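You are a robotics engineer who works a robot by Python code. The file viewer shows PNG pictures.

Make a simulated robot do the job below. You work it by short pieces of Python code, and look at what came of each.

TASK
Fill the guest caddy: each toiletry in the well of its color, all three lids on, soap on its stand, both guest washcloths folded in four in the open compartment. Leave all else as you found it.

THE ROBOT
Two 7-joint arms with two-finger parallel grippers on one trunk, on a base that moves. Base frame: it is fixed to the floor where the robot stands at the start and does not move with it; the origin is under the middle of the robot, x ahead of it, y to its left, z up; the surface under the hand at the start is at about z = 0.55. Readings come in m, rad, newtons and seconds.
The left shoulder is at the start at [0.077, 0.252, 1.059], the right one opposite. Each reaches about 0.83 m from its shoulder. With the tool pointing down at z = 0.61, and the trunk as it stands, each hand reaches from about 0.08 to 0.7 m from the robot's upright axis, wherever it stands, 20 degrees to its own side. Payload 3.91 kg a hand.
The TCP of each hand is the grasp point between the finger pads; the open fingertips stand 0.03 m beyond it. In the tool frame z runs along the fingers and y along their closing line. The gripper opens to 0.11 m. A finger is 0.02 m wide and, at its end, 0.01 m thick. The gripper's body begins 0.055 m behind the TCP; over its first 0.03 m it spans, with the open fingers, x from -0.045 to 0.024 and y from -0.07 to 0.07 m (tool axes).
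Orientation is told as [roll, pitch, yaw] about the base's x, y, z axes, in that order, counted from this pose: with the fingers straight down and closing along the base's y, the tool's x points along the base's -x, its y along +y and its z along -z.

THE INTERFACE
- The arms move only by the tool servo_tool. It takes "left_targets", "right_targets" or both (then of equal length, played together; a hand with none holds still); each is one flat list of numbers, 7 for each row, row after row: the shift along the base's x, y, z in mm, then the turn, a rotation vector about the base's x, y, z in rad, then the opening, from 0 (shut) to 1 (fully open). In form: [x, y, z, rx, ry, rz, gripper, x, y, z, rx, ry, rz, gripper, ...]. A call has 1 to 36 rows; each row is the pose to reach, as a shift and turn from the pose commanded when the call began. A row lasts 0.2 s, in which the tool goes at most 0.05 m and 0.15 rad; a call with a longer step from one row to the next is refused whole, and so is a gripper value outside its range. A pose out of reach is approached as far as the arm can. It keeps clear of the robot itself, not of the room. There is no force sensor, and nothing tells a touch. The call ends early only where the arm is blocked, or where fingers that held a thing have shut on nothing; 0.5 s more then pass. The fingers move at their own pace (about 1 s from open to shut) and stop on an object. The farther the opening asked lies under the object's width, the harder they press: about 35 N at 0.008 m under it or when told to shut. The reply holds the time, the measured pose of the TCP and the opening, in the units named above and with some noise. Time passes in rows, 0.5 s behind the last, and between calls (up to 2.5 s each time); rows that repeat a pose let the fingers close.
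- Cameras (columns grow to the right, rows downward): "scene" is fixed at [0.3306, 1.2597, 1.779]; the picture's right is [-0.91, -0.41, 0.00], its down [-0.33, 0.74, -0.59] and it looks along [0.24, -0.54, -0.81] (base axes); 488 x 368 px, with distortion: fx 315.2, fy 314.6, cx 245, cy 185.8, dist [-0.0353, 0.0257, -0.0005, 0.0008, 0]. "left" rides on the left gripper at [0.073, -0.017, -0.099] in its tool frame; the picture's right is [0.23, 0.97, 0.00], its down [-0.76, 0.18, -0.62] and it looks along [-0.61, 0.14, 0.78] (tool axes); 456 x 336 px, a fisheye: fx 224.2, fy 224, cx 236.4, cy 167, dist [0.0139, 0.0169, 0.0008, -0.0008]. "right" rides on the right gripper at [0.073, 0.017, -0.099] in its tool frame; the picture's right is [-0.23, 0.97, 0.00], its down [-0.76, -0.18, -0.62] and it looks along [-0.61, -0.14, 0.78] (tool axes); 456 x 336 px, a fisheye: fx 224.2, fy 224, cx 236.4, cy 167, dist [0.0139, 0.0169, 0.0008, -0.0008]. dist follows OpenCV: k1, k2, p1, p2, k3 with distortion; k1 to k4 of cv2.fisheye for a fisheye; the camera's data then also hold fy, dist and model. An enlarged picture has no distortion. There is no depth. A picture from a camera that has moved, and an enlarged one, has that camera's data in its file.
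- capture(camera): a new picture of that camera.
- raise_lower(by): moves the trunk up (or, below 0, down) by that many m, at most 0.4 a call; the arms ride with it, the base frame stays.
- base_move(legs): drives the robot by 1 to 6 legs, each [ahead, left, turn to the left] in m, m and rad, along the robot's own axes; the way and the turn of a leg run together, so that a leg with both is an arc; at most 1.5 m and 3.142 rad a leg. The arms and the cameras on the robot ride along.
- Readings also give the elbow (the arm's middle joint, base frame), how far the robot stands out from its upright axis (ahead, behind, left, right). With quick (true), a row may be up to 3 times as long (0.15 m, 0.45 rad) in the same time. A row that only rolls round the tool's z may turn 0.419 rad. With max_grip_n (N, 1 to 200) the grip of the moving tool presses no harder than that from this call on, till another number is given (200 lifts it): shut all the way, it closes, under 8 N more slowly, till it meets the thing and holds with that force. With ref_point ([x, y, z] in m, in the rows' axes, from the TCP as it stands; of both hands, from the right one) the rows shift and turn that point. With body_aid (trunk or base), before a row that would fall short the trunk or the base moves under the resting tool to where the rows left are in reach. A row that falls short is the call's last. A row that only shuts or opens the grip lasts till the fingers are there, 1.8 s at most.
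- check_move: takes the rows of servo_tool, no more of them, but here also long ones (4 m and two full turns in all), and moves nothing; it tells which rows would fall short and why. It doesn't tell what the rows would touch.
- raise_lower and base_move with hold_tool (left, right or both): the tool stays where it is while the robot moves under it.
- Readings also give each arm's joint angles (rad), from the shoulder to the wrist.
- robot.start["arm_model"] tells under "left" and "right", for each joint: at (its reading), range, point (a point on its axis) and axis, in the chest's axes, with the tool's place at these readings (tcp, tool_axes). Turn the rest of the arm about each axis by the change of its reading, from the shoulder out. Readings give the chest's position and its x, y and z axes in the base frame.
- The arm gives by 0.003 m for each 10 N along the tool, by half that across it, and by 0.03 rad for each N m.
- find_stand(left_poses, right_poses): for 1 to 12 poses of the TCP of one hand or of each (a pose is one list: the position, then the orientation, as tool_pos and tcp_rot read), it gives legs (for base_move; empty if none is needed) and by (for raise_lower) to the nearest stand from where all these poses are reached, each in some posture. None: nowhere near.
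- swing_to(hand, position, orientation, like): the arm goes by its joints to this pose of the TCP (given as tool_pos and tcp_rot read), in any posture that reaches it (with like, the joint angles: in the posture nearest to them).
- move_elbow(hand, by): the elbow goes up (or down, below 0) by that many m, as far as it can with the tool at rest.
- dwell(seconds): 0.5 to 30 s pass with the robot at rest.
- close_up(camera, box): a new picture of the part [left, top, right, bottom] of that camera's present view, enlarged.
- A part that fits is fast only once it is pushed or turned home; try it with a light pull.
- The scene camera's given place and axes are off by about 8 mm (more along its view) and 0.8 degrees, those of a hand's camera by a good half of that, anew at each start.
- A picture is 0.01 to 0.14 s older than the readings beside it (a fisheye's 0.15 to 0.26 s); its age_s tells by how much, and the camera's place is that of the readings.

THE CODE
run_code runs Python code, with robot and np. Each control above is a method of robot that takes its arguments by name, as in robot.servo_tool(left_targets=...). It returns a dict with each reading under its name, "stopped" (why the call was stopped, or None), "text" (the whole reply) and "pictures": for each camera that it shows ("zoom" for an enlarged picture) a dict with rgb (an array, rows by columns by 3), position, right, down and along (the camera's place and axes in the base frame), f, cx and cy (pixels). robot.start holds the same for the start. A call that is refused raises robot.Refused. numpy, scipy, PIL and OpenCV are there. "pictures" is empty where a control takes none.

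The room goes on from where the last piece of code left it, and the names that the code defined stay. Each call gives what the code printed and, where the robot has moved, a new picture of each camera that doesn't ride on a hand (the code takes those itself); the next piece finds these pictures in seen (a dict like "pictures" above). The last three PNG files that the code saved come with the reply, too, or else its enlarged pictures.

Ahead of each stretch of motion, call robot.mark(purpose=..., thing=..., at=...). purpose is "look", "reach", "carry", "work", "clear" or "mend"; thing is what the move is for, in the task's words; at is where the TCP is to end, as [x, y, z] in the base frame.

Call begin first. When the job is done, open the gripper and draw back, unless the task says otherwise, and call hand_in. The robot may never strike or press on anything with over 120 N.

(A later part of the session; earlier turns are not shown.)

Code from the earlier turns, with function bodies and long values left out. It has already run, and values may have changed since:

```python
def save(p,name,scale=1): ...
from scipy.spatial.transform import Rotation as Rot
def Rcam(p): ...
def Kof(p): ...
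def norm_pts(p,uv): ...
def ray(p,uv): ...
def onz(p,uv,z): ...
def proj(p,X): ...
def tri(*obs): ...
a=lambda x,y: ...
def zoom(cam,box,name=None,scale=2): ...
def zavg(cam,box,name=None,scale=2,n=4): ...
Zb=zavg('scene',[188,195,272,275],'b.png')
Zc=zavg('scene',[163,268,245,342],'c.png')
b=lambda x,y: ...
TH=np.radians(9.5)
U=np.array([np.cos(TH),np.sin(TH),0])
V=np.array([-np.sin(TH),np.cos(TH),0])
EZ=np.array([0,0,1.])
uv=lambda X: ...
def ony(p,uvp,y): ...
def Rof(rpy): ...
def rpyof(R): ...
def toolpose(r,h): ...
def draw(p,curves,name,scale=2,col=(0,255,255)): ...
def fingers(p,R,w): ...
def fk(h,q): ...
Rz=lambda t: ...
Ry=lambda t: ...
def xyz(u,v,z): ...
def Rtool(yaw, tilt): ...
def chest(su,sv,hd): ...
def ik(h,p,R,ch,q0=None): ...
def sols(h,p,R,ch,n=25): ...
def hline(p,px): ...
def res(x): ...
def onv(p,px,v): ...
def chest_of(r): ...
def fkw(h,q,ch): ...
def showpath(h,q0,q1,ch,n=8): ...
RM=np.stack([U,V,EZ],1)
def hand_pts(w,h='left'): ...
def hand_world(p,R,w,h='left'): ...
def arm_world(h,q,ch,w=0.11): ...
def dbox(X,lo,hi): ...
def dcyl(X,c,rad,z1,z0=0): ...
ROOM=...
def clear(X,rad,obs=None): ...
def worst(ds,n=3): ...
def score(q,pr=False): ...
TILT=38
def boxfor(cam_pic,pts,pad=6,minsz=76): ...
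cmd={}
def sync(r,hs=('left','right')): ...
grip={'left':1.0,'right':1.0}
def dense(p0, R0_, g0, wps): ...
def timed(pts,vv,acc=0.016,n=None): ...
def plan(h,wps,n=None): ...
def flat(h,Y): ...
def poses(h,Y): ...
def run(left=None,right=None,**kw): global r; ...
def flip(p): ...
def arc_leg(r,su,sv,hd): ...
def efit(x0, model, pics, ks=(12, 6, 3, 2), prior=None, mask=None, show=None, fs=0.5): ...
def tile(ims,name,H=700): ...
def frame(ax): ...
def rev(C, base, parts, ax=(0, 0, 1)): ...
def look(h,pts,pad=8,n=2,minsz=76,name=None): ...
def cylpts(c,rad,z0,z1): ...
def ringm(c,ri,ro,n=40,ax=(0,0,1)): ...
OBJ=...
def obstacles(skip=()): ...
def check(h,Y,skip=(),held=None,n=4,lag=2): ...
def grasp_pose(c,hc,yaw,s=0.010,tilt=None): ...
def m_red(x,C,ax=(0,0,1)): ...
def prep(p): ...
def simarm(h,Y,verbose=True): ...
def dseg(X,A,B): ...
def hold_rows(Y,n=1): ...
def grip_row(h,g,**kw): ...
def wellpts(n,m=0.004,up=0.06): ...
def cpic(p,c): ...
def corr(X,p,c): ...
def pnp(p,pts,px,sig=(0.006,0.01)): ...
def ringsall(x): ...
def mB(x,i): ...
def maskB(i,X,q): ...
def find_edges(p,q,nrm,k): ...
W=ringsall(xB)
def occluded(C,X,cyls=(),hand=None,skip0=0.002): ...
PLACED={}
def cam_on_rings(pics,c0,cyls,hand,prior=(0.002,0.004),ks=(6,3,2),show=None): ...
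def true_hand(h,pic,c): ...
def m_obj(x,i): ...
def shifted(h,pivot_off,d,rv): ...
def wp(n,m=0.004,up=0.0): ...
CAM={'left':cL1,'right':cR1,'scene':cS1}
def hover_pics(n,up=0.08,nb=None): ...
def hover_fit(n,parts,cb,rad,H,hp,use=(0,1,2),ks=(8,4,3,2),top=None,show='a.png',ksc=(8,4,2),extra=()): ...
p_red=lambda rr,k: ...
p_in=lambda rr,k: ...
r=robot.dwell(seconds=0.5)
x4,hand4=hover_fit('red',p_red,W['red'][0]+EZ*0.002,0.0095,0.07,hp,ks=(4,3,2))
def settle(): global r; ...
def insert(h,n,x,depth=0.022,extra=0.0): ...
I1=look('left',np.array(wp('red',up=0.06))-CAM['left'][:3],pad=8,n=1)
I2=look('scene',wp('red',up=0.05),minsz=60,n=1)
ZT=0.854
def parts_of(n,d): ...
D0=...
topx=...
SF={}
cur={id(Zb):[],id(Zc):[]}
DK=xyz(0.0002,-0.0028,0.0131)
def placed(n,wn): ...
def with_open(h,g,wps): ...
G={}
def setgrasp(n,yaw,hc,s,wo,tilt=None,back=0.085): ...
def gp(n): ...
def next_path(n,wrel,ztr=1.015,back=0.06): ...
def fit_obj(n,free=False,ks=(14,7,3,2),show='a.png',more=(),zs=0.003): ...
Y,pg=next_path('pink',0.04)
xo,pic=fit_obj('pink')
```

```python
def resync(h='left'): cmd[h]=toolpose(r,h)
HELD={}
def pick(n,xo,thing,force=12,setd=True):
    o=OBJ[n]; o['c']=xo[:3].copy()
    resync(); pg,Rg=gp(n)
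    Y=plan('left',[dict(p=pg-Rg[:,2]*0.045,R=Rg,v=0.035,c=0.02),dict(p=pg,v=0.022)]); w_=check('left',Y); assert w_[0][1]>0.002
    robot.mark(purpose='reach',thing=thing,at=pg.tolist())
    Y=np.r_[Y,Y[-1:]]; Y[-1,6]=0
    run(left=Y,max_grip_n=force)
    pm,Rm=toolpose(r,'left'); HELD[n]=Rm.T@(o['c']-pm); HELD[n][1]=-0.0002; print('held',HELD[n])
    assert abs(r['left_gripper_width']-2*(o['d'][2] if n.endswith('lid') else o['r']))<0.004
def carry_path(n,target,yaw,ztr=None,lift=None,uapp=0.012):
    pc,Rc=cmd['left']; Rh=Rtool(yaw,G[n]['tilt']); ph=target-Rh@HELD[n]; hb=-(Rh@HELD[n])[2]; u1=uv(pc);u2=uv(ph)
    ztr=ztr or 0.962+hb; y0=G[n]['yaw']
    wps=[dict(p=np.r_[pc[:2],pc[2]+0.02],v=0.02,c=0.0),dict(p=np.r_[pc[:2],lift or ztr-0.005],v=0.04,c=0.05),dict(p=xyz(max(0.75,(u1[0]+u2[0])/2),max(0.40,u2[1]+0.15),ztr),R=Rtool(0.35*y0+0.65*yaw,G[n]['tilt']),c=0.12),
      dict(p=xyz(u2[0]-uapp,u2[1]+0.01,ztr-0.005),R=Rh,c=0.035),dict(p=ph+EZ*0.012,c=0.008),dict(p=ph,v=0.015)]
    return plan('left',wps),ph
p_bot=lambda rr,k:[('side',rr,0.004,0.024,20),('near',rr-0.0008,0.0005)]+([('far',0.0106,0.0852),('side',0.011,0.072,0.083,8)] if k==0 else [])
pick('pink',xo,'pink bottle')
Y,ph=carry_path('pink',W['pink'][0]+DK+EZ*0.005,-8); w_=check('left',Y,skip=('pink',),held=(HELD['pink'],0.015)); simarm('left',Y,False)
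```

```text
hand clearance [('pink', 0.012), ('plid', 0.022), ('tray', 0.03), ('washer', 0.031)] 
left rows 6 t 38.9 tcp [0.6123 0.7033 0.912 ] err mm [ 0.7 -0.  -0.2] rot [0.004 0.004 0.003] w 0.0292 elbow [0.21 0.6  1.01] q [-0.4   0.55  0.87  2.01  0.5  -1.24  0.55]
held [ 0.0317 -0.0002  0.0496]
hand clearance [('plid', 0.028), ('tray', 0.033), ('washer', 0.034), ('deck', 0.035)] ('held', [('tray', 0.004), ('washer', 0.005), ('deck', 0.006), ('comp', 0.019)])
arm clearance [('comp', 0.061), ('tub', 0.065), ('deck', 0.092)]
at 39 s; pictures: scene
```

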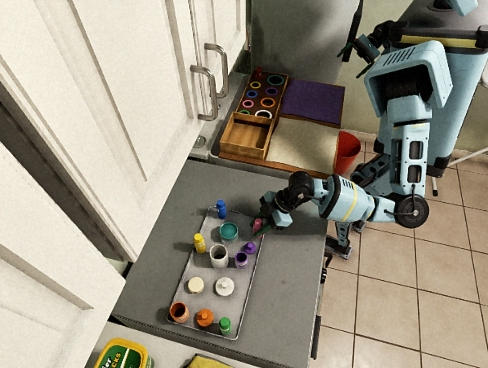

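```python
def resync(h='left',k=0.3):
    p,R=toolpose(r,h); e=Rot.from_matrix(R@cmd[h][1].T).as_rotvec(); cmd[h]=(cmd[h][0]+0.7*(p-cmd[h][0]),Rot.from_rotvec(k*e).as_matrix()@cmd[h][1])
def measure_hover(n,wn,parts,ks=(10,5,3,2),use=(0,1,2),up=None):
    hp=hover_pics(wn,up=up or OBJ[n]['H']+0.015); hand=true_hand('left',hp[1],CAM['left']); cb=hand[0]+hand[1]@HELD[n]
    CAM['left']=cam_on_rings([hp[1]],CAM['left'],[(cb,OBJ[n]['r']+0.004,OBJ[n]['H'])]+list(PLACED.values()),hand,ks=(10,5,3))
    hand=true_hand('left',hp[1],CAM['left']); cb=hand[0]+hand[1]@HELD[n]; print('pred',uv(cb))
    x,hand=hover_fit(wn,parts,cb,OBJ[n]['r'],OBJ[n]['H'],hp,use=use,ks=ks,ksc=(4,2)); save(hp[0],'b.png',1.5)
    print('told-true',(toolpose(r,'left')[0]-hand[0])@RM); return x,hand,hp
robot.mark(purpose='carry',thing='pink bottle to the pink well',at=ph.tolist()); run(left=Y); settle()
x,hand,hp=measure_hover('pink','pink',p_bot)
```

```text
left rows 20 t 43.5 tcp [0.7884 0.1332 0.9737] err mm [ 0.  -0.4 -0.1] rot [0.003 0.    0.002] w 0.0292 elbow [0.53 0.4  1.02] q [ 0.94  0.4  -0.7   1.72  0.25 -1.59  0.87]
pred [0.7911 0.1367 0.9041]
cams [[0.25, 0.84], [0.2, 0.87], [0.19, 0.99]] left corr [-0.0019  0.0028 -0.0093  0.0008  0.0139  0.0079]
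obj [0.7935 0.136  0.9032] r 0.01503 tilt [0.0355 0.    ] [0.31 0.94] to well mm [ 0.11 -0.58 -6.17] in tool [ 0.0303 -0.0005  0.0519]
told-true [ 0.0019 -0.0041  0.0109]
at 44 s; pictures: scene, a.png, b.png
```

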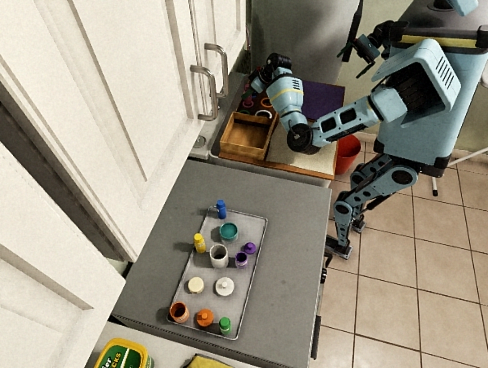

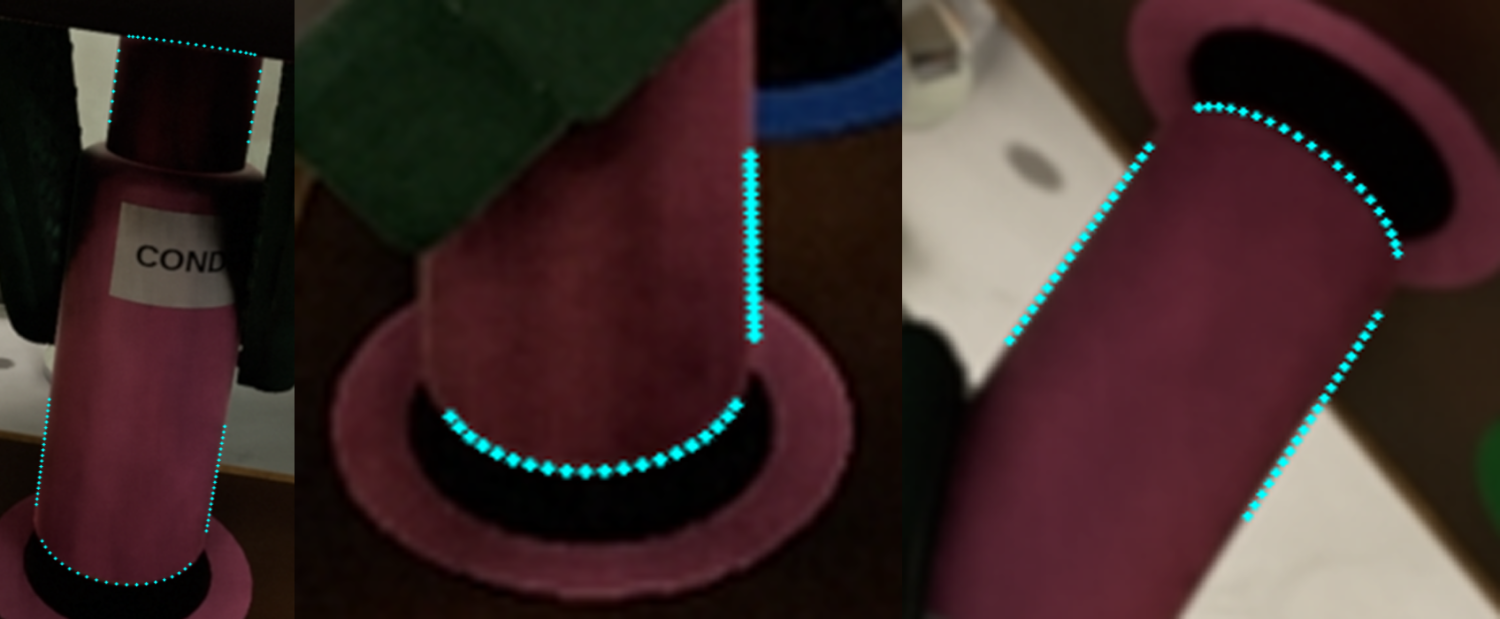

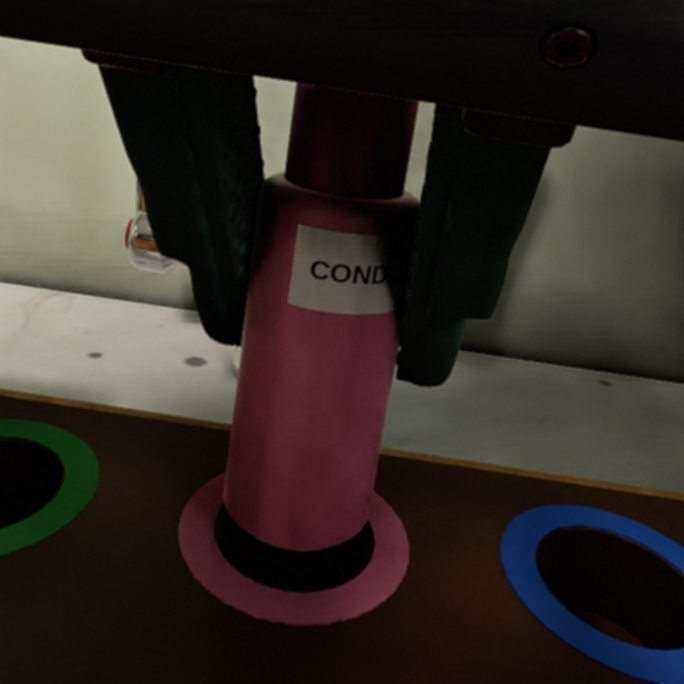

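```python
p_bot=lambda rr,k:[('side',rr,0.004,0.024,20),('near',rr-0.0008,0.0005)]+([('side',0.011,0.072,0.081,8)] if k==0 else [])
x,hand=hover_fit('pink',p_bot,x[:3],0.015,0.085,hp,ks=(3,2),ksc=(2,),show=None)
def put(n,wn,x,thing,depth=0.022):
    z0=toolpose(r,'left')[0][2]-cmd['left'][0][2]
    Y=insert('left',wn,x,depth); robot.mark(purpose='carry',thing=thing,at=Y[-1,:3].tolist())
    run(left=Y)
    e=toolpose(r,'left')[0][2]-cmd['left'][0][2]-z0; print('z held up by mm',round(e*1000,1))
    I1=look('left',np.array(wp(wn,up=OBJ[n]['H']-0.015))-CAM['left'][:3],pad=8,n=1); I2=look('scene',wp(wn,up=0.05),minsz=60,n=1); tile([I1['rgb'],I2['rgb']],'c.png',450)
    assert e<0.0025
    placed(n,wn)
def go_next(prev,n,wrel,thing,**kw):
    Y,pg=next_path(n,wrel,**kw); w_=check('left',Y,n=5); simarm('left',Y,False); assert w_[0][1]>0.0015
    robot.mark(purpose='clear',thing=prev,at=Y[4,:3].tolist()); run(left=Y[:1])
    robot.mark(purpose='reach',thing=thing,at=pg.tolist()); run(left=Y[1:]); settle()
put('pink','pink',x,'pink bottle into the pink well')
```

```text
cams [[0.25, 0.85], [0.2, 0.88], [0.18, 0.99]] left corr [-0.0019  0.0028 -0.0093  0.0008  0.0139  0.0079]
obj [0.7935 0.136  0.9034] r 0.01506 tilt [ 0.0258 -0.0017] [0.26 0.95] to well mm [ 0.09 -0.58 -6.36] in tool [ 0.0302 -0.0005  0.0518]
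left rows 9 t 46.0 tcp [0.7884 0.1327 0.946 ] err mm [-0.  -0.4  0.6] rot [0.002 0.    0.003] w 0.0292 elbow [0.52 0.4  1.01] q [ 0.9   0.4  -0.72  1.68  0.22 -1.52  0.88]
z held up by mm 0.6
at 46 s; pictures: scene, c.png
```

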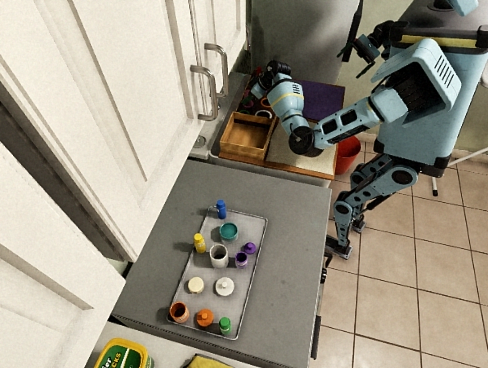

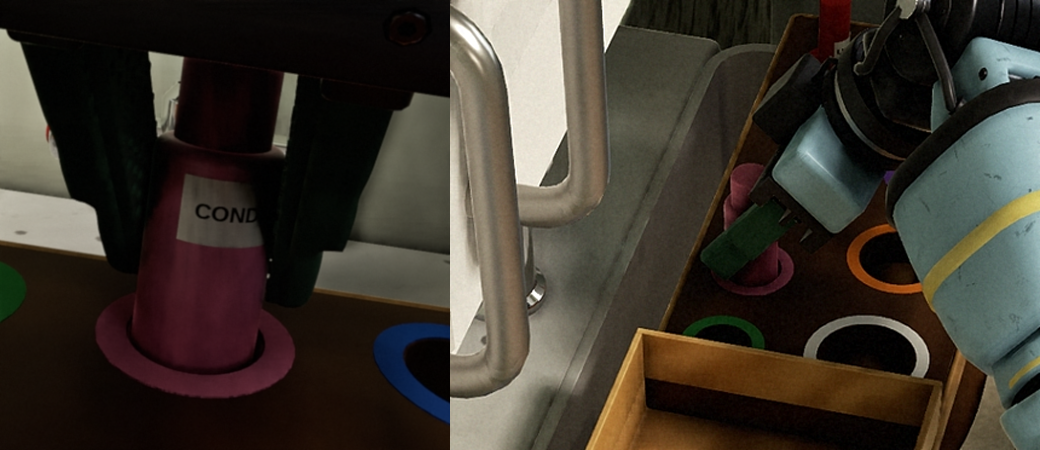

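```python
setgrasp('yellow',38,0.051,0.010,0.052)
go_next('pink bottle','yellow',0.046,'yellow bottle')
xo,pic=fit_obj('yellow'); save(pic,'b.png',1.5)
```

```text
hand clearance [('pink', 0.006), ('deck', 0.007), ('wjar', 0.03), ('yellow', 0.035), ('tub', 0.039)] 
arm clearance [('comp', 0.049), ('tub', 0.066), ('deck', 0.078)]
left rows 1 t 46.6 tcp [0.7887 0.1326 0.945 ] err mm [ 0.3 -0.4 -0.4] rot [0.002 0.    0.003] w 0.0462 elbow [0.52 0.4  1.01] q [ 0.9   0.4  -0.72  1.68  0.22 -1.52  0.88]
left rows 19 t 51.2 tcp [0.7353 0.7689 0.98  ] err mm [ 0.2 -0.1  0.1] rot [-0.001  0.003  0.003] w 0.0529 elbow [0.34 0.66 1.08] q [-0.15  0.99  0.72  1.56  0.63 -1.26  0.63]
yellow [0.7804 0.8004 0.8531] moved mm [-1.2 -4.2 -0.9] dims [0.015  0.0855 0.0104] [0.36 0.82]
at 52 s; pictures: scene, a.png, b.png
```

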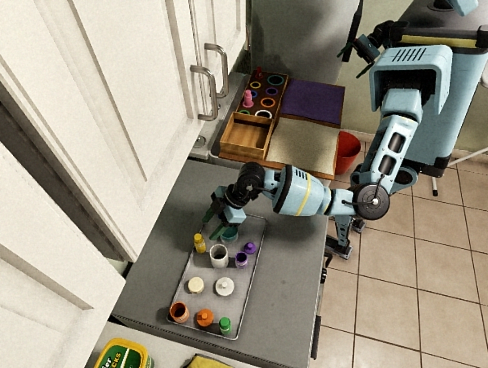

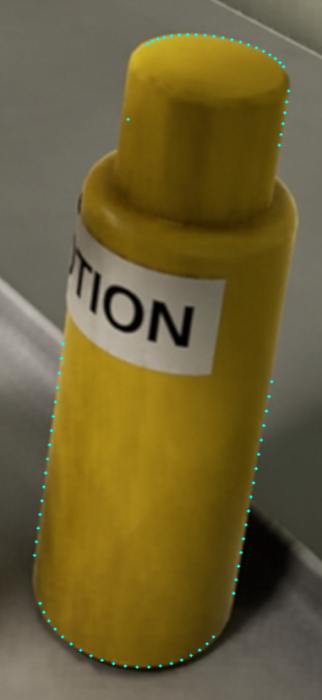

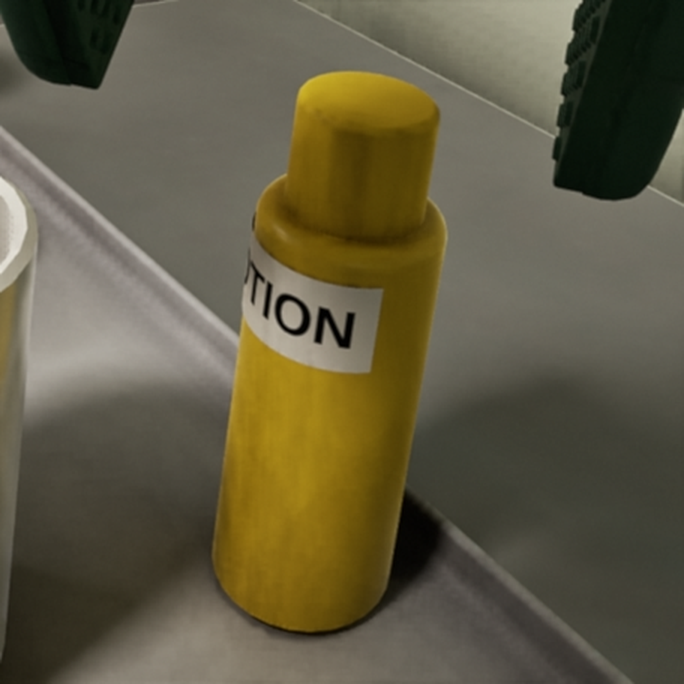

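```python
def carry_path(n,target,yaw,zb=0.962,ulane=0.74,lift=None,up=0.035):
    pc,Rc=cmd['left']; Rh=Rtool(yaw,G[n]['tilt']); ph=target-Rh@HELD[n]; hb=-(Rh@HELD[n])[2]; u1=uv(pc);u2=uv(ph)
    ztr=zb+hb; y0=G[n]['yaw']
    wps=[dict(p=np.r_[pc[:2],pc[2]+0.015],v=0.022,c=0.0),dict(p=np.r_[pc[:2],lift or ztr],v=0.04,c=0.035),dict(p=xyz(ulane,max(0.30,u2[1]+0.12),ztr),R=Rtool(0.2*y0+0.8*yaw,G[n]['tilt']),c=0.12),
      dict(p=xyz(min(ulane,u2[0]),u2[1]+0.015,u2[2]+up),R=Rh,c=0.035),dict(p=ph+EZ*0.008,c=0.008),dict(p=ph,v=0.015)]
    return plan('left',wps),ph
def carry(n,target,yaw,thing,minc=0.004,**kw):
    Y,ph=carry_path(n,target,yaw,**kw); w_=check('left',Y,skip=(n,),held=(HELD[n],OBJ[n]['r']),n=6); simarm('left',Y,False)
    ob=obstacles((n,)); m=min(min(v for k,v in clear(np.array(cylpts(p+R@HELD[n],OBJ[n]['r'],(p+R@HELD[n])[2],(p+R@HELD[n])[2]+0.02))@RM,0,ob).items() if k not in('tray','washer','deck')) for p,R,w in poses('left',Y))
    assert w_[0][1]>minc and m>minc,(w_,m)
    robot.mark(purpose='carry',thing=thing,at=ph.tolist()); run(left=Y); settle()
pick('yellow',xo,'yellow bottle')
carry('yellow',W['yellow'][0]+xyz(-0.001,-0.003,0.0125)+EZ*0.005,-10,'yellow bottle to the yellow well')
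x,hand,hp=measure_hover('yellow','yellow',p_bot)
```

```text
hand clearance [('wjar', -0.001), ('yellow', 0.011), ('blue', 0.025), ('tray', 0.03)] 
Traceback (most recent call last):
  File "code48", line 13, in <module>
    pick('yellow',xo,'yellow bottle')
    ~~~~^^^^^^^^^^^^^^^^^^^^^^^^^^^^^
  File "code44", line 7, in pick
    Y=plan('left',[dict(p=pg-Rg[:,2]*0.045,R=Rg,v=0.035,c=0.02),dict(p=pg,v=0.022)]); w_=check('left',Y); assert w_[0][1]>0.002
                                                                                                                 ^^^^^^^^^^^^^^
AssertionError
at 52 s; pictures: none, as the robot has not moved
```

```python
def grasp_clear(n,yaw,wo=None):
    g=dict(G[n]); p,R=grasp_pose(OBJ[n]['c'],g['hc'],yaw,g['s'],g['tilt']); ob=obstacles((n,))
    return worst([clear(*hand_world(p-R[:,2]*t,R,wo or g['wo']),ob) for t in (0,0.02,0.04,0.06)],3)
for yw in (38,42,46,50,54): print(yw,grasp_clear('yellow',yw,0.046))
```

```text
38 [('wjar', 0.002), ('blue', 0.025), ('tray', 0.03)]
42 [('wjar', 0.003), ('blue', 0.027), ('tray', 0.03)]
46 [('wjar', 0.003), ('blue', 0.02), ('tray', 0.03)]
50 [('wjar', 0.005), ('blue', 0.011), ('tray', 0.03)]
54 [('blue', 0.002), ('wjar', 0.006), ('tray', 0.03)]
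at 52 s; pictures: none, as the robot has not moved
```

```python
xw,picw=fit_obj('wjar',free=True,show='a.png')
OBJ['wjar']['c']=xw[:3].copy()
for hc in (0.051,0.056):
    G['yellow']['hc']=hc
    for yw in (42,46,48): print(hc,yw,grasp_clear('yellow',yw,0.045))
```

```text
wjar [0.7103 0.8262 0.8526] moved mm [-1.1 -2.4 -1.4] dims [0.026  0.0694 0.0226] [0.43 0.8 ]
0.051 42 [('wjar', 0.003), ('blue', 0.027), ('tray', 0.03)]
0.051 46 [('wjar', 0.004), ('blue', 0.02), ('tray', 0.03)]
0.051 48 [('wjar', 0.004), ('blue', 0.015), ('tray', 0.03)]
0.056 42 [('wjar', 0.005), ('blue', 0.029), ('tray', 0.035)]
0.056 46 [('wjar', 0.005), ('blue', 0.021), ('tray', 0.035)]
0.056 48 [('wjar', 0.005), ('blue', 0.016), ('tray', 0.035)]
at 52 s; pictures: a.png
```

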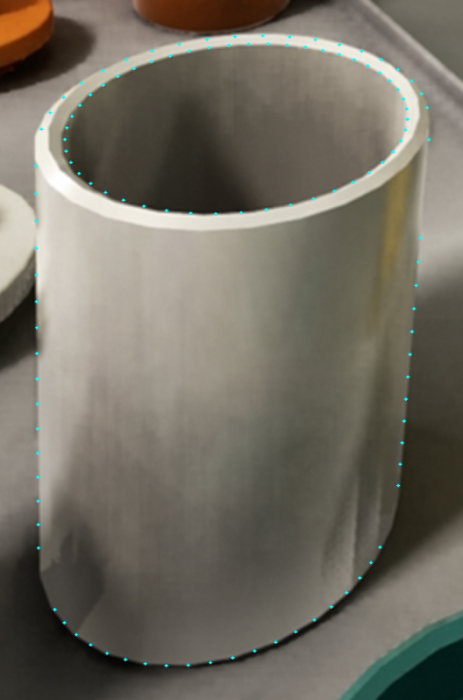

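```python
OBJ['wjar']['d']=np.array([0.026,0.0685,0.023]);OBJ['wjar']['H']=0.0685
def pick(n,xo,thing,force=12,minc=0.002):
    o=OBJ[n]; o['c']=xo[:3].copy()
    resync(); pg,Rg=gp(n)
    Y=plan('left',[dict(p=pg-Rg[:,2]*0.05,R=Rg,g=G[n]['wo']/0.11,v=0.03,c=0.02),dict(p=pg,v=0.022)]); w_=check('left',Y); assert w_[0][1]>minc
    robot.mark(purpose='reach',thing=thing,at=pg.tolist())
    Y=np.r_[Y,Y[-1:]]; Y[-1,6]=0
    run(left=Y,max_grip_n=force)
    pm,Rm=toolpose(r,'left'); HELD[n]=Rm.T@(o['c']-pm); HELD[n][1]=-0.0003; print('held',HELD[n])
    assert abs(r['left_gripper_width']-2*(o['d'][2] if n.endswith('lid') else o['r']))<0.004
setgrasp('yellow',44,0.055,0.010,0.044)
pick('yellow',xo,'yellow bottle')
carry('yellow',W['yellow'][0]+xyz(-0.001,-0.003,0.0125)+EZ*0.005,-10,'yellow bottle to the yellow well')
x,hand,hp=measure_hover('yellow','yellow',p_bot)
```

```text
hand clearance [('wjar', 0.003), ('yellow', 0.007), ('blue', 0.025), ('tray', 0.034)] 
left rows 6 t 54.6 tcp [0.7755 0.796  0.9161] err mm [-0.1 -0.4  0.1] rot [ 0.006  0.002 -0.001] w 0.0297 elbow [0.39 0.64 1.07] q [ 0.13  1.02  0.39  1.21  0.55 -1.07  0.7 ]
held [ 0.0339 -0.0003  0.0535]
hand clearance [('wjar', 0.011), ('blue', 0.026), ('pink', 0.028), ('red', 0.032), ('spout', 0.035), ('tray', 0.037)] ('held', [('tray', 0.004), ('washer', 0.005), ('deck', 0.005), ('pink', 0.018), ('comp', 0.019), ('blue', 0.023)])
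arm clearance [('tub', 0.07), ('comp', 0.086), ('washer', 0.096)]
left rows 24 t 60.0 tcp [ 0.7847 -0.0021  0.9776] err mm [-0.6 -0.6  0.1] rot [-0.003 -0.003  0.004] w 0.0294 elbow [0.54 0.29 1.04] q [ 1.12  0.09 -0.84  1.36  0.16 -1.53  0.94]
pred [ 0.7893 -0.      0.9023]
cams [[0.28, 0.93], [0.17, 0.97], [0.19, 0.97]] left corr [-0.0007  0.0019 -0.0103 -0.0003  0.015   0.01  ]
obj [ 0.7909 -0.0019  0.9003] r 0.01517 tilt [0.0298 0.0283] [0.19 0.94] to well mm [ 1.55  1.96 -3.29] in tool [ 0.0335 -0.0019  0.0563]
told-true [ 0.0009 -0.0033  0.0121]
at 60 s; pictures: scene, a.png, b.png
```

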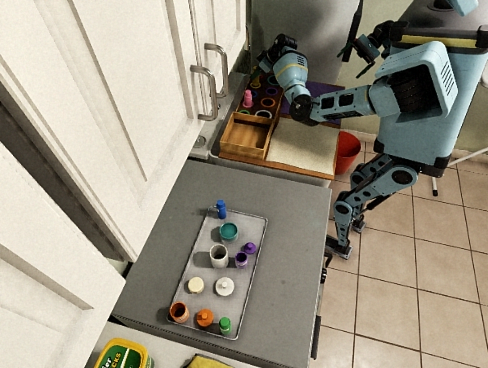

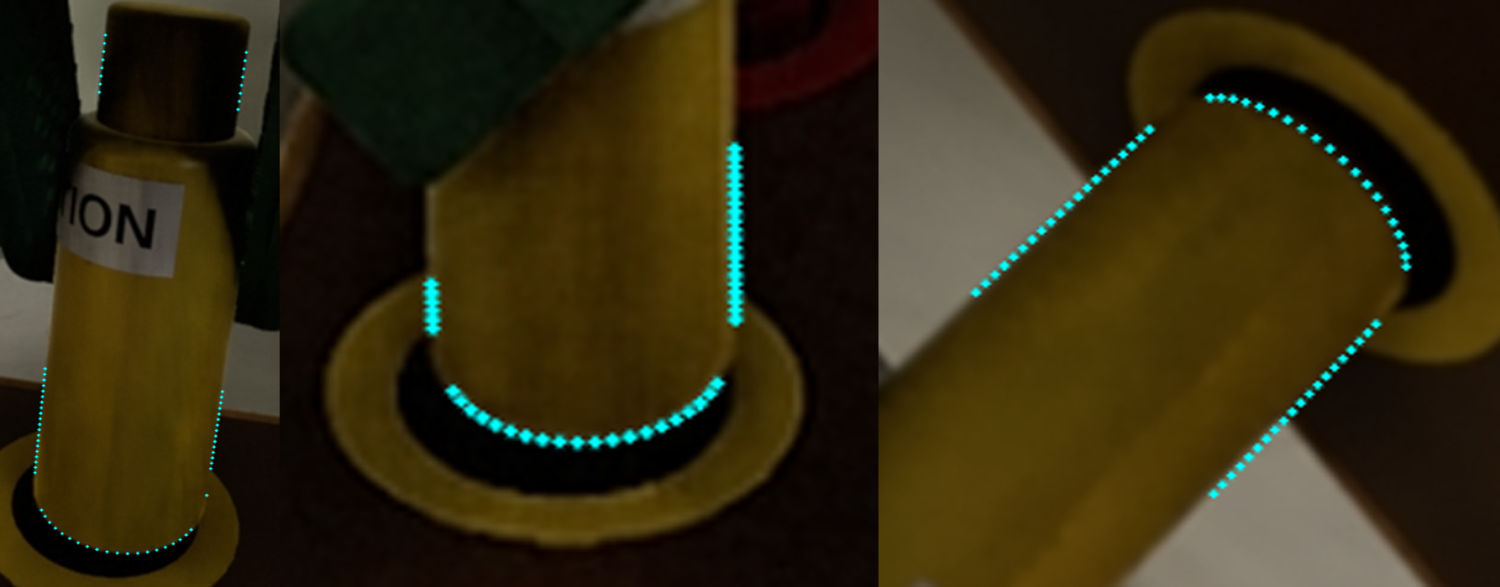

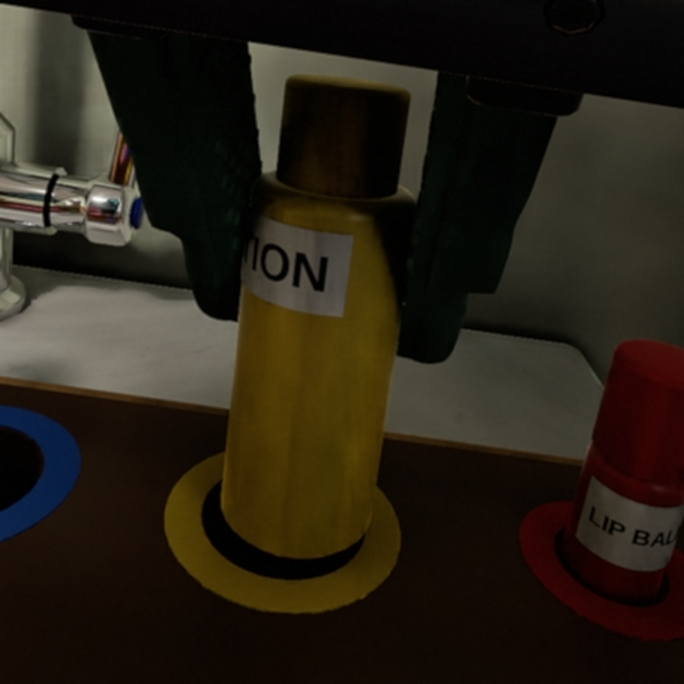

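```python
def insert(h,n,x,depth=0.022,extra=0.0):
    d=W[n][0]-x[:3]; p0=cmd[h][0]; g=grip[h]; dl=np.r_[d[:2],0]; hgt=-d[2]; tl=np.r_[x[4:6],0]
    zs=[max(hgt-0.003,0)*0.6,max(hgt-0.002,0),max(hgt-0.001,0),hgt+0.002,hgt+0.006,hgt+0.012,hgt+depth-0.004,hgt+depth-0.001+extra,hgt+depth+extra]
    fr=[0.7,1,1,1,1,1,1,1,1]
    if np.linalg.norm(dl)<0.0008 and hgt<0.003: zs=zs[2:];fr=fr[2:]
    return np.array([np.r_[p0+dl*f-EZ*z-0.5*tl*max(z-hgt,0),0,0,0,g] for z,f in zip(zs,fr)])
put('yellow','yellow',x,'yellow bottle into the yellow well')
def next_path(n,wrel,ztr=1.015,back=0.075):
    p0,R0_=cmd['left']; pg,Rg=gp(n); pre=pg-Rg[:,2]*G[n]['back']; p1=p0-R0_[:,2]*back; u1=uv(p1);u2=uv(pre)
    mid=xyz(0.735,max(0.32,u1[1]+0.12),ztr); y0=np.degrees(rpyof(R0_)[2]-TH); q=pre-Rg[:,2]*0.025
    wps=[dict(p=p1,v=0.03,c=0.02),dict(p=xyz(u1[0]-0.003,u1[1]+0.04,max(ztr,u1[2]+0.005)),c=0.03),dict(p=mid,R=Rtool(0.6*y0+0.4*G[n]['yaw'],G[n]['tilt']),g=G[n]['wo']/0.11,c=0.15),
         dict(p=np.r_[q[:2],max(q[2],0.985)],R=Rg,c=0.06),dict(p=pre)]
    return with_open('left',wrel/0.11,wps),pg
OBJ['blue']['c']-=V*0.003+U*0.001
setgrasp('blue',28,0.052,0.010,0.052); print(grasp_clear('blue',28))
go_next('yellow bottle','blue',0.046,'blue bottle')
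xo,pic=fit_obj('blue')
```

```text
left rows 9 t 62.4 tcp [ 0.7857 -0.0007  0.9531] err mm [-0.9 -0.8  0.9] rot [-0.004 -0.003  0.004] w 0.0294 elbow [0.54 0.29 1.04] q [ 1.08  0.09 -0.85  1.33  0.14 -1.47  0.95]
z held up by mm 0.9
[('teal', 0.018), ('tray', 0.031), ('washer', 0.032)]
hand clearance [('yellow', 0.006), ('deck', 0.014), ('red', 0.021), ('pink', 0.028), ('blue', 0.036)] 
arm clearance [('tub', 0.072), ('comp', 0.081), ('deck', 0.09)]
left rows 1 t 63.0 tcp [ 0.7858 -0.0008  0.9519] err mm [-0.7 -0.9 -0.3] rot [-0.004 -0.003  0.004] w 0.0465 elbow [0.54 0.29 1.04] q [ 1.08  0.09 -0.85  1.32  0.14 -1.47  0.95]
left rows 20 t 67.5 tcp [0.6998 0.6411 0.9806] err mm [-0.2 -0.8 -0.3] rot [ 0.005 -0.004  0.005] w 0.0524 elbow [0.3  0.66 1.07] q [-0.32  0.92  0.69  2.01  0.59 -1.36  0.81]
blue [0.7529 0.6705 0.8536] moved mm [ 1.1  1.6 -0.4] dims [0.0148 0.0862 0.0109] [0.24 0.77]
at 68 s; pictures: scene, c.png, a.png
```

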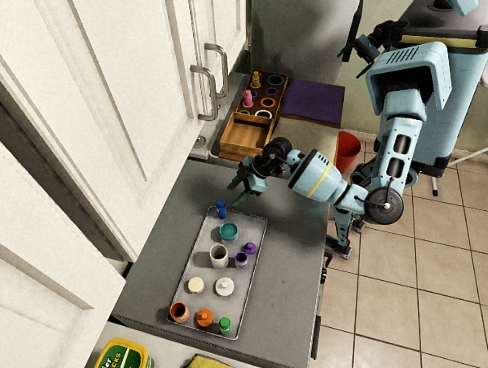

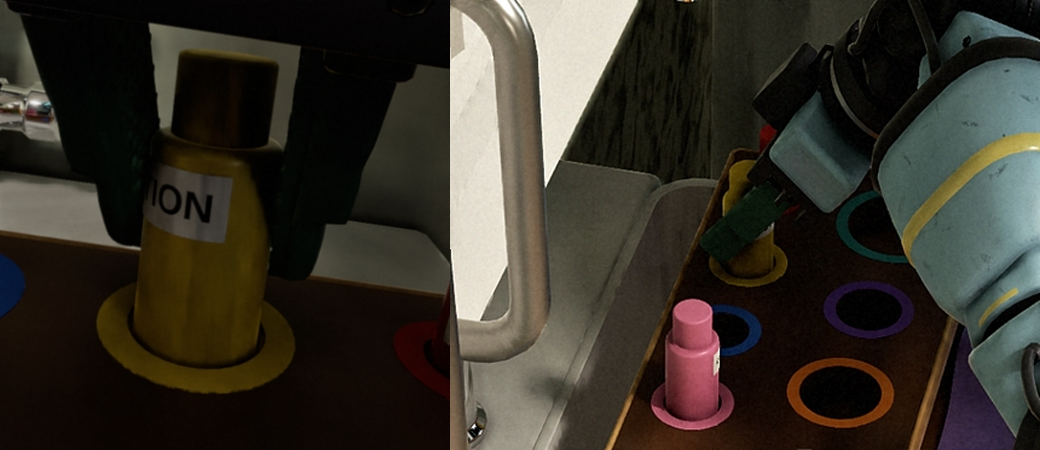

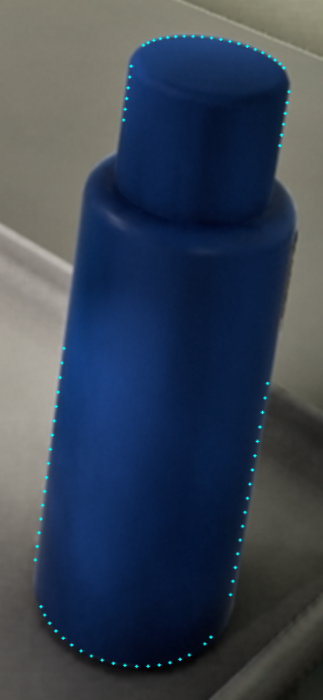

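```python
def carry_path(n,target,yaw,zb=0.962,ulane=0.74,lift=None,up=0.035,dt=1.1):
    pc,Rc=cmd['left']; Rh=Rtool(yaw,G[n]['tilt']+dt); ph=target-Rh@HELD[n]; hb=-(Rh@HELD[n])[2]; u1=uv(pc);u2=uv(ph)
    ztr=zb+hb; y0=G[n]['yaw']
    wps=[dict(p=np.r_[pc[:2],pc[2]+0.015],v=0.022,c=0.0),dict(p=np.r_[pc[:2],lift or ztr],v=0.04,c=0.035),dict(p=xyz(ulane,max(0.28,u2[1]+0.12),ztr),R=Rtool(0.2*y0+0.8*yaw,G[n]['tilt']),c=0.12),
      dict(p=xyz(min(ulane,u2[0]),u2[1]+0.012,u2[2]+up),R=Rh,c=0.035),dict(p=ph+EZ*0.008,c=0.008),dict(p=ph,v=0.015)]
    return plan('left',wps),ph
pick('blue',xo,'blue bottle')
carry('blue',W['blue'][0]+xyz(0.0,-0.0035,0.012)+EZ*0.0055,-6,'blue bottle to the blue well')
x,hand,hp=measure_hover('blue','blue',p_bot)
```

```text
hand clearance [('blue', 0.011), ('teal', 0.017), ('tray', 0.031), ('washer', 0.032)] 
left rows 7 t 71.6 tcp [0.7474 0.6678 0.9135] err mm [ 0.1 -0.2  0. ] rot [ 0.003 -0.004 -0.001] w 0.0292 elbow [0.34 0.65 1.06] q [-0.16  0.95  0.45  1.7   0.56 -1.13  0.78]
held [ 0.0323 -0.0003  0.0509]
hand clearance [('pink', 0.02), ('yellow', 0.022), ('teal', 0.027), ('tray', 0.035), ('washer', 0.036), ('deck', 0.036)] ('held', [('tray', 0.004), ('washer', 0.005), ('deck', 0.005), ('pink', 0.017), ('comp', 0.018), ('yellow', 0.037)])
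arm clearance [('comp', 0.068), ('tub', 0.075), ('deck', 0.095)]
left rows 20 t 76.0 tcp [0.7858 0.0651 0.9744] err mm [-0.2 -0.2  0.1] rot [-0.001 -0.002  0.001] w 0.0292 elbow [0.54 0.35 1.03] q [ 1.06  0.27 -0.85  1.56  0.2  -1.58  1.  ]
pred [0.7906 0.068  0.9031]
cams [[0.32, 0.93], [0.18, 0.92], [0.26, 0.97]] left corr [-0.0013  0.0023 -0.0099  0.0003  0.0142  0.0089]
obj [0.7899 0.0668 0.903 ] r 0.01502 tilt [0.009  0.0229] [0.36 0.86] to well mm [ 3.12  0.9  -6.04] in tool [ 0.0327 -0.0015  0.0505]
told-true [ 0.0014 -0.0037  0.0116]
at 77 s; pictures: scene, a.png, b.png
```

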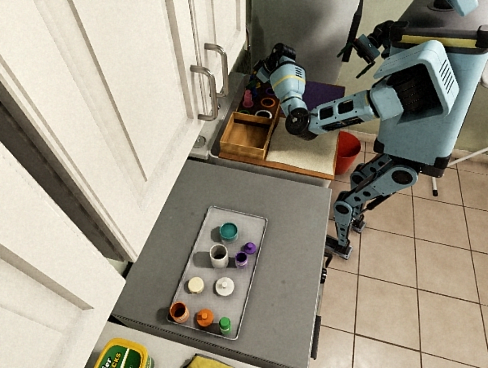

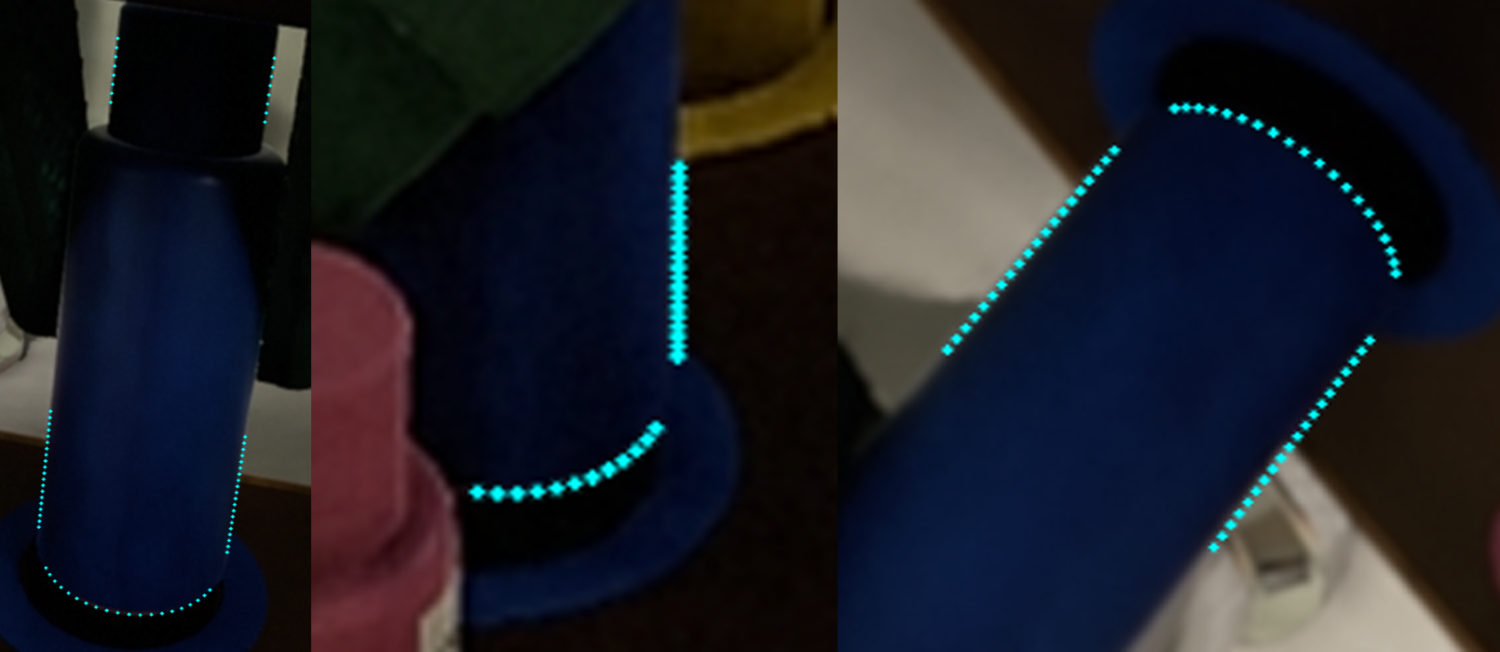

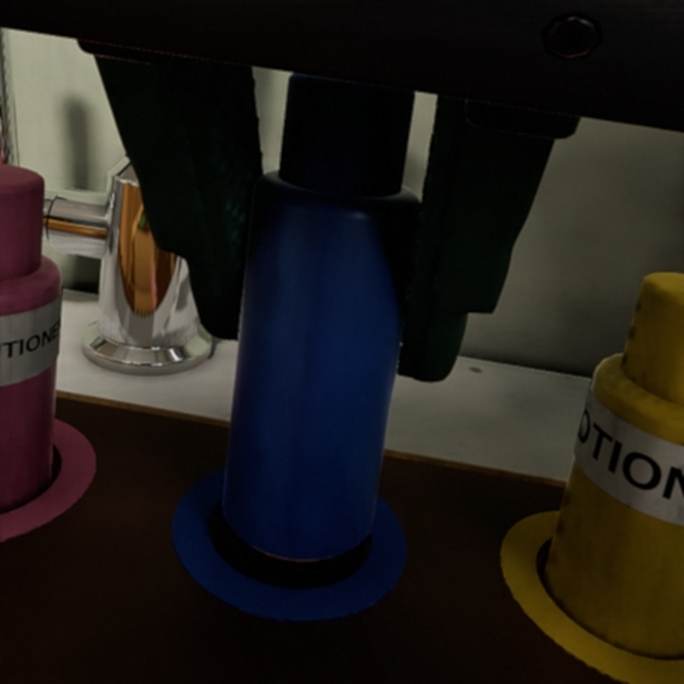

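```python
put('blue','blue',x,'blue bottle into the blue well')
setgrasp('teal',28,0.041,0.018,0.078); print(grasp_clear('teal',28),grasp_clear('teal',20),grasp_clear('teal',36))
go_next('blue bottle','teal',0.045,'teal soap stand')
xo,pic=fit_obj('teal',free=True); save(pic,'b.png',1.5)
```

```text
left rows 9 t 78.5 tcp [0.7883 0.0655 0.9474] err mm [-0.7 -0.4  1.1] rot [-0.003 -0.002 -0.001] w 0.0292 elbow [0.54 0.35 1.02] q [ 1.02  0.26 -0.86  1.52  0.17 -1.52  1.01]
z held up by mm 0.9
[('wjar', 0.015), ('pjar', 0.027), ('tray', 0.027)] [('wjar', 0.012), ('pjar', 0.025), ('tray', 0.027)] [('wjar', 0.019), ('tray', 0.027), ('washer', 0.028)]
hand clearance [('blue', 0.007), ('deck', 0.008), ('pink', 0.012), ('yellow', 0.014), ('comp', 0.039)] 
arm clearance [('comp', 0.054), ('deck', 0.081), ('tub', 0.082)]
left rows 1 t 79.1 tcp [0.7885 0.0657 0.9462] err mm [-0.6 -0.3 -0.1] rot [-0.003 -0.002 -0.001] w 0.0453 elbow [0.54 0.35 1.02] q [ 1.02  0.26 -0.86  1.51  0.17 -1.51  1.01]
left rows 20 t 83.7 tcp [0.6497 0.7093 0.9768] err mm [-0.9  0.6  0.6] rot [ 0.005 -0.002 -0.003] w 0.0784 elbow [0.24 0.66 1.07] q [-0.53  0.8   0.95  1.98  0.71 -1.24  0.61]
teal [0.7073 0.7374 0.8539] moved mm [ 0.5 -0.6 -0.1] dims [0.0291 0.0392 0.0258] [0.29 0.84]
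at 84 s; pictures: scene, c.png, a.png, b.png
```

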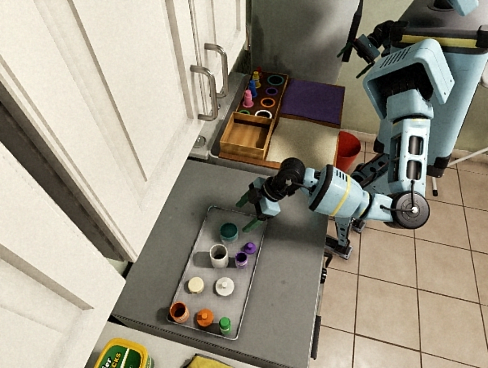

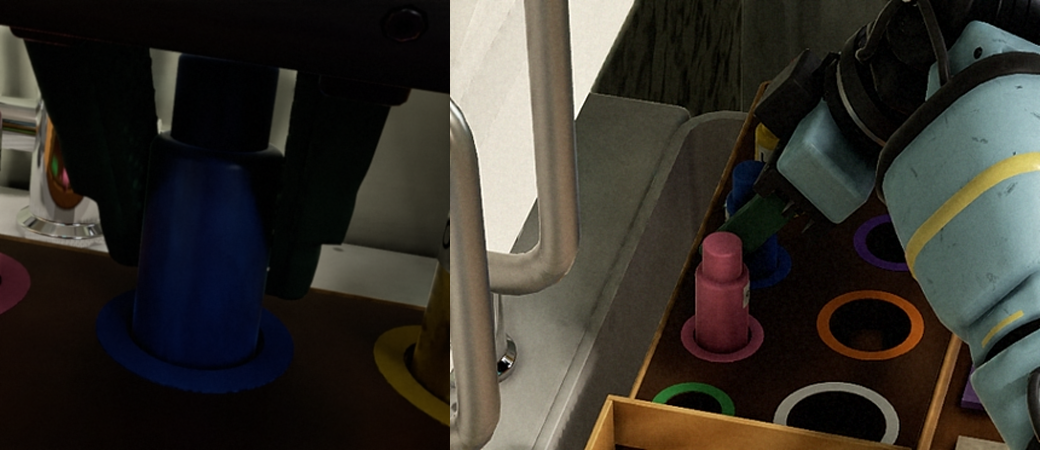

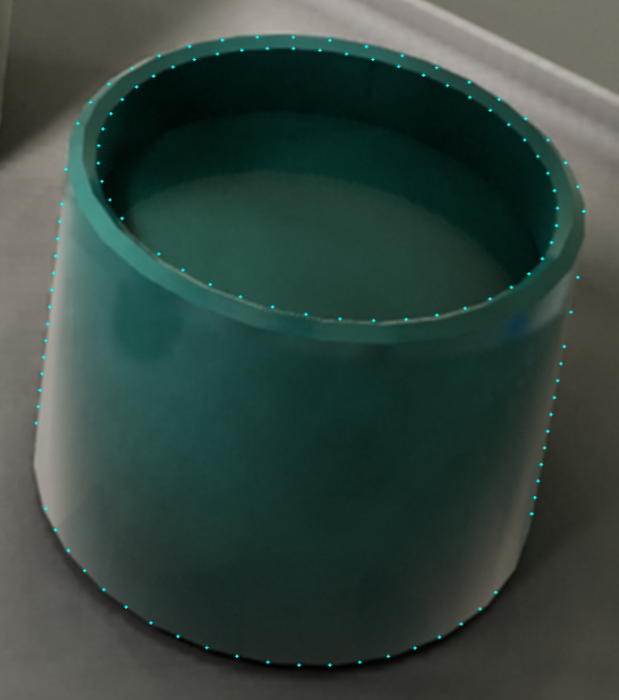

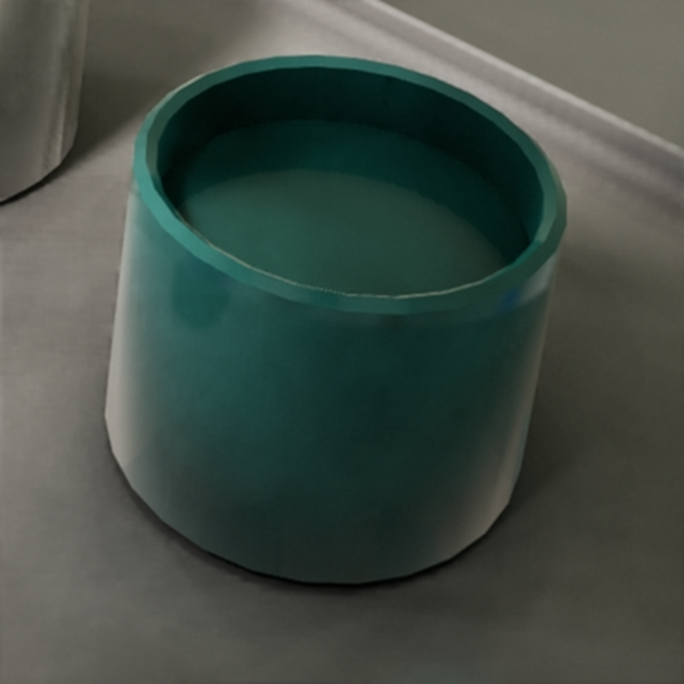

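```python
OBJ['teal']['d']=xo[3:].copy();OBJ['teal']['r']=0.029;OBJ['teal']['H']=0.0395
pick('teal',xo,'teal soap stand',force=15)
carry('teal',W['teal'][0]+xyz(0.0,-0.003,0.012)+EZ*0.0055,-18,'teal soap stand to the teal well',ulane=0.715)
def p_jar(n):
    d=OBJ[n]['d']
    return lambda rr,k:[('side',rr,0.002,0.02,16),('near',rr-0.0003,0.0002)]+([('far',rr-0.0003,d[1]-0.0003,0.6),('near',rr-0.003,d[1]-0.0002)] if k<2 else [])
x,hand,hp=measure_hover('teal','teal',p_jar('teal'))
```

```text
hand clearance [('teal', 0.01), ('wjar', 0.015), ('tray', 0.027), ('pjar', 0.027)] 
left rows 7 t 87.1 tcp [0.698  0.7331 0.9092] err mm [0.7 0.4 0.1] rot [ 0.004 -0.002  0.001] w 0.0573 elbow [0.29 0.65 1.06] q [-0.37  0.87  0.7   1.68  0.66 -1.04  0.59]
held [ 0.0261 -0.0003  0.0498]
hand clearance [('wjar', 0.022), ('tray', 0.03), ('washer', 0.031), ('deck', 0.031), ('pjar', 0.037), ('plid', 0.039)] ('held', [('tray', 0.004), ('washer', 0.005), ('deck', 0.005), ('comp', 0.019), ('pink', 0.031), ('blue', 0.033)])
arm clearance [('tub', 0.07), ('comp', 0.087), ('washer', 0.097)]
left rows 24 t 92.6 tcp [ 0.7011 -0.0579  0.9694] err mm [ 0.3  0.1 -0.2] rot [0.    0.    0.002] w 0.0573 elbow [0.53 0.27 1.03] q [ 1.09  0.04 -1.    1.48  0.16 -1.57  1.01]
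pred [ 0.7096 -0.0591  0.9018]
cams [[0.2, 0.99], [0.14, 0.97], [0.16, 0.85]] left corr [-0.001   0.0008 -0.0107  0.0012  0.0149  0.01  ]
obj [ 0.7102 -0.0597  0.9003] r 0.02929 tilt [0.0248 0.0098] [0.42 0.78] to well mm [ 1.05  0.98 -3.28] in tool [ 0.0265 -0.0007  0.0514]
told-true [ 0.0012 -0.0023  0.0124]
at 93 s; pictures: scene, a.png, b.png
```

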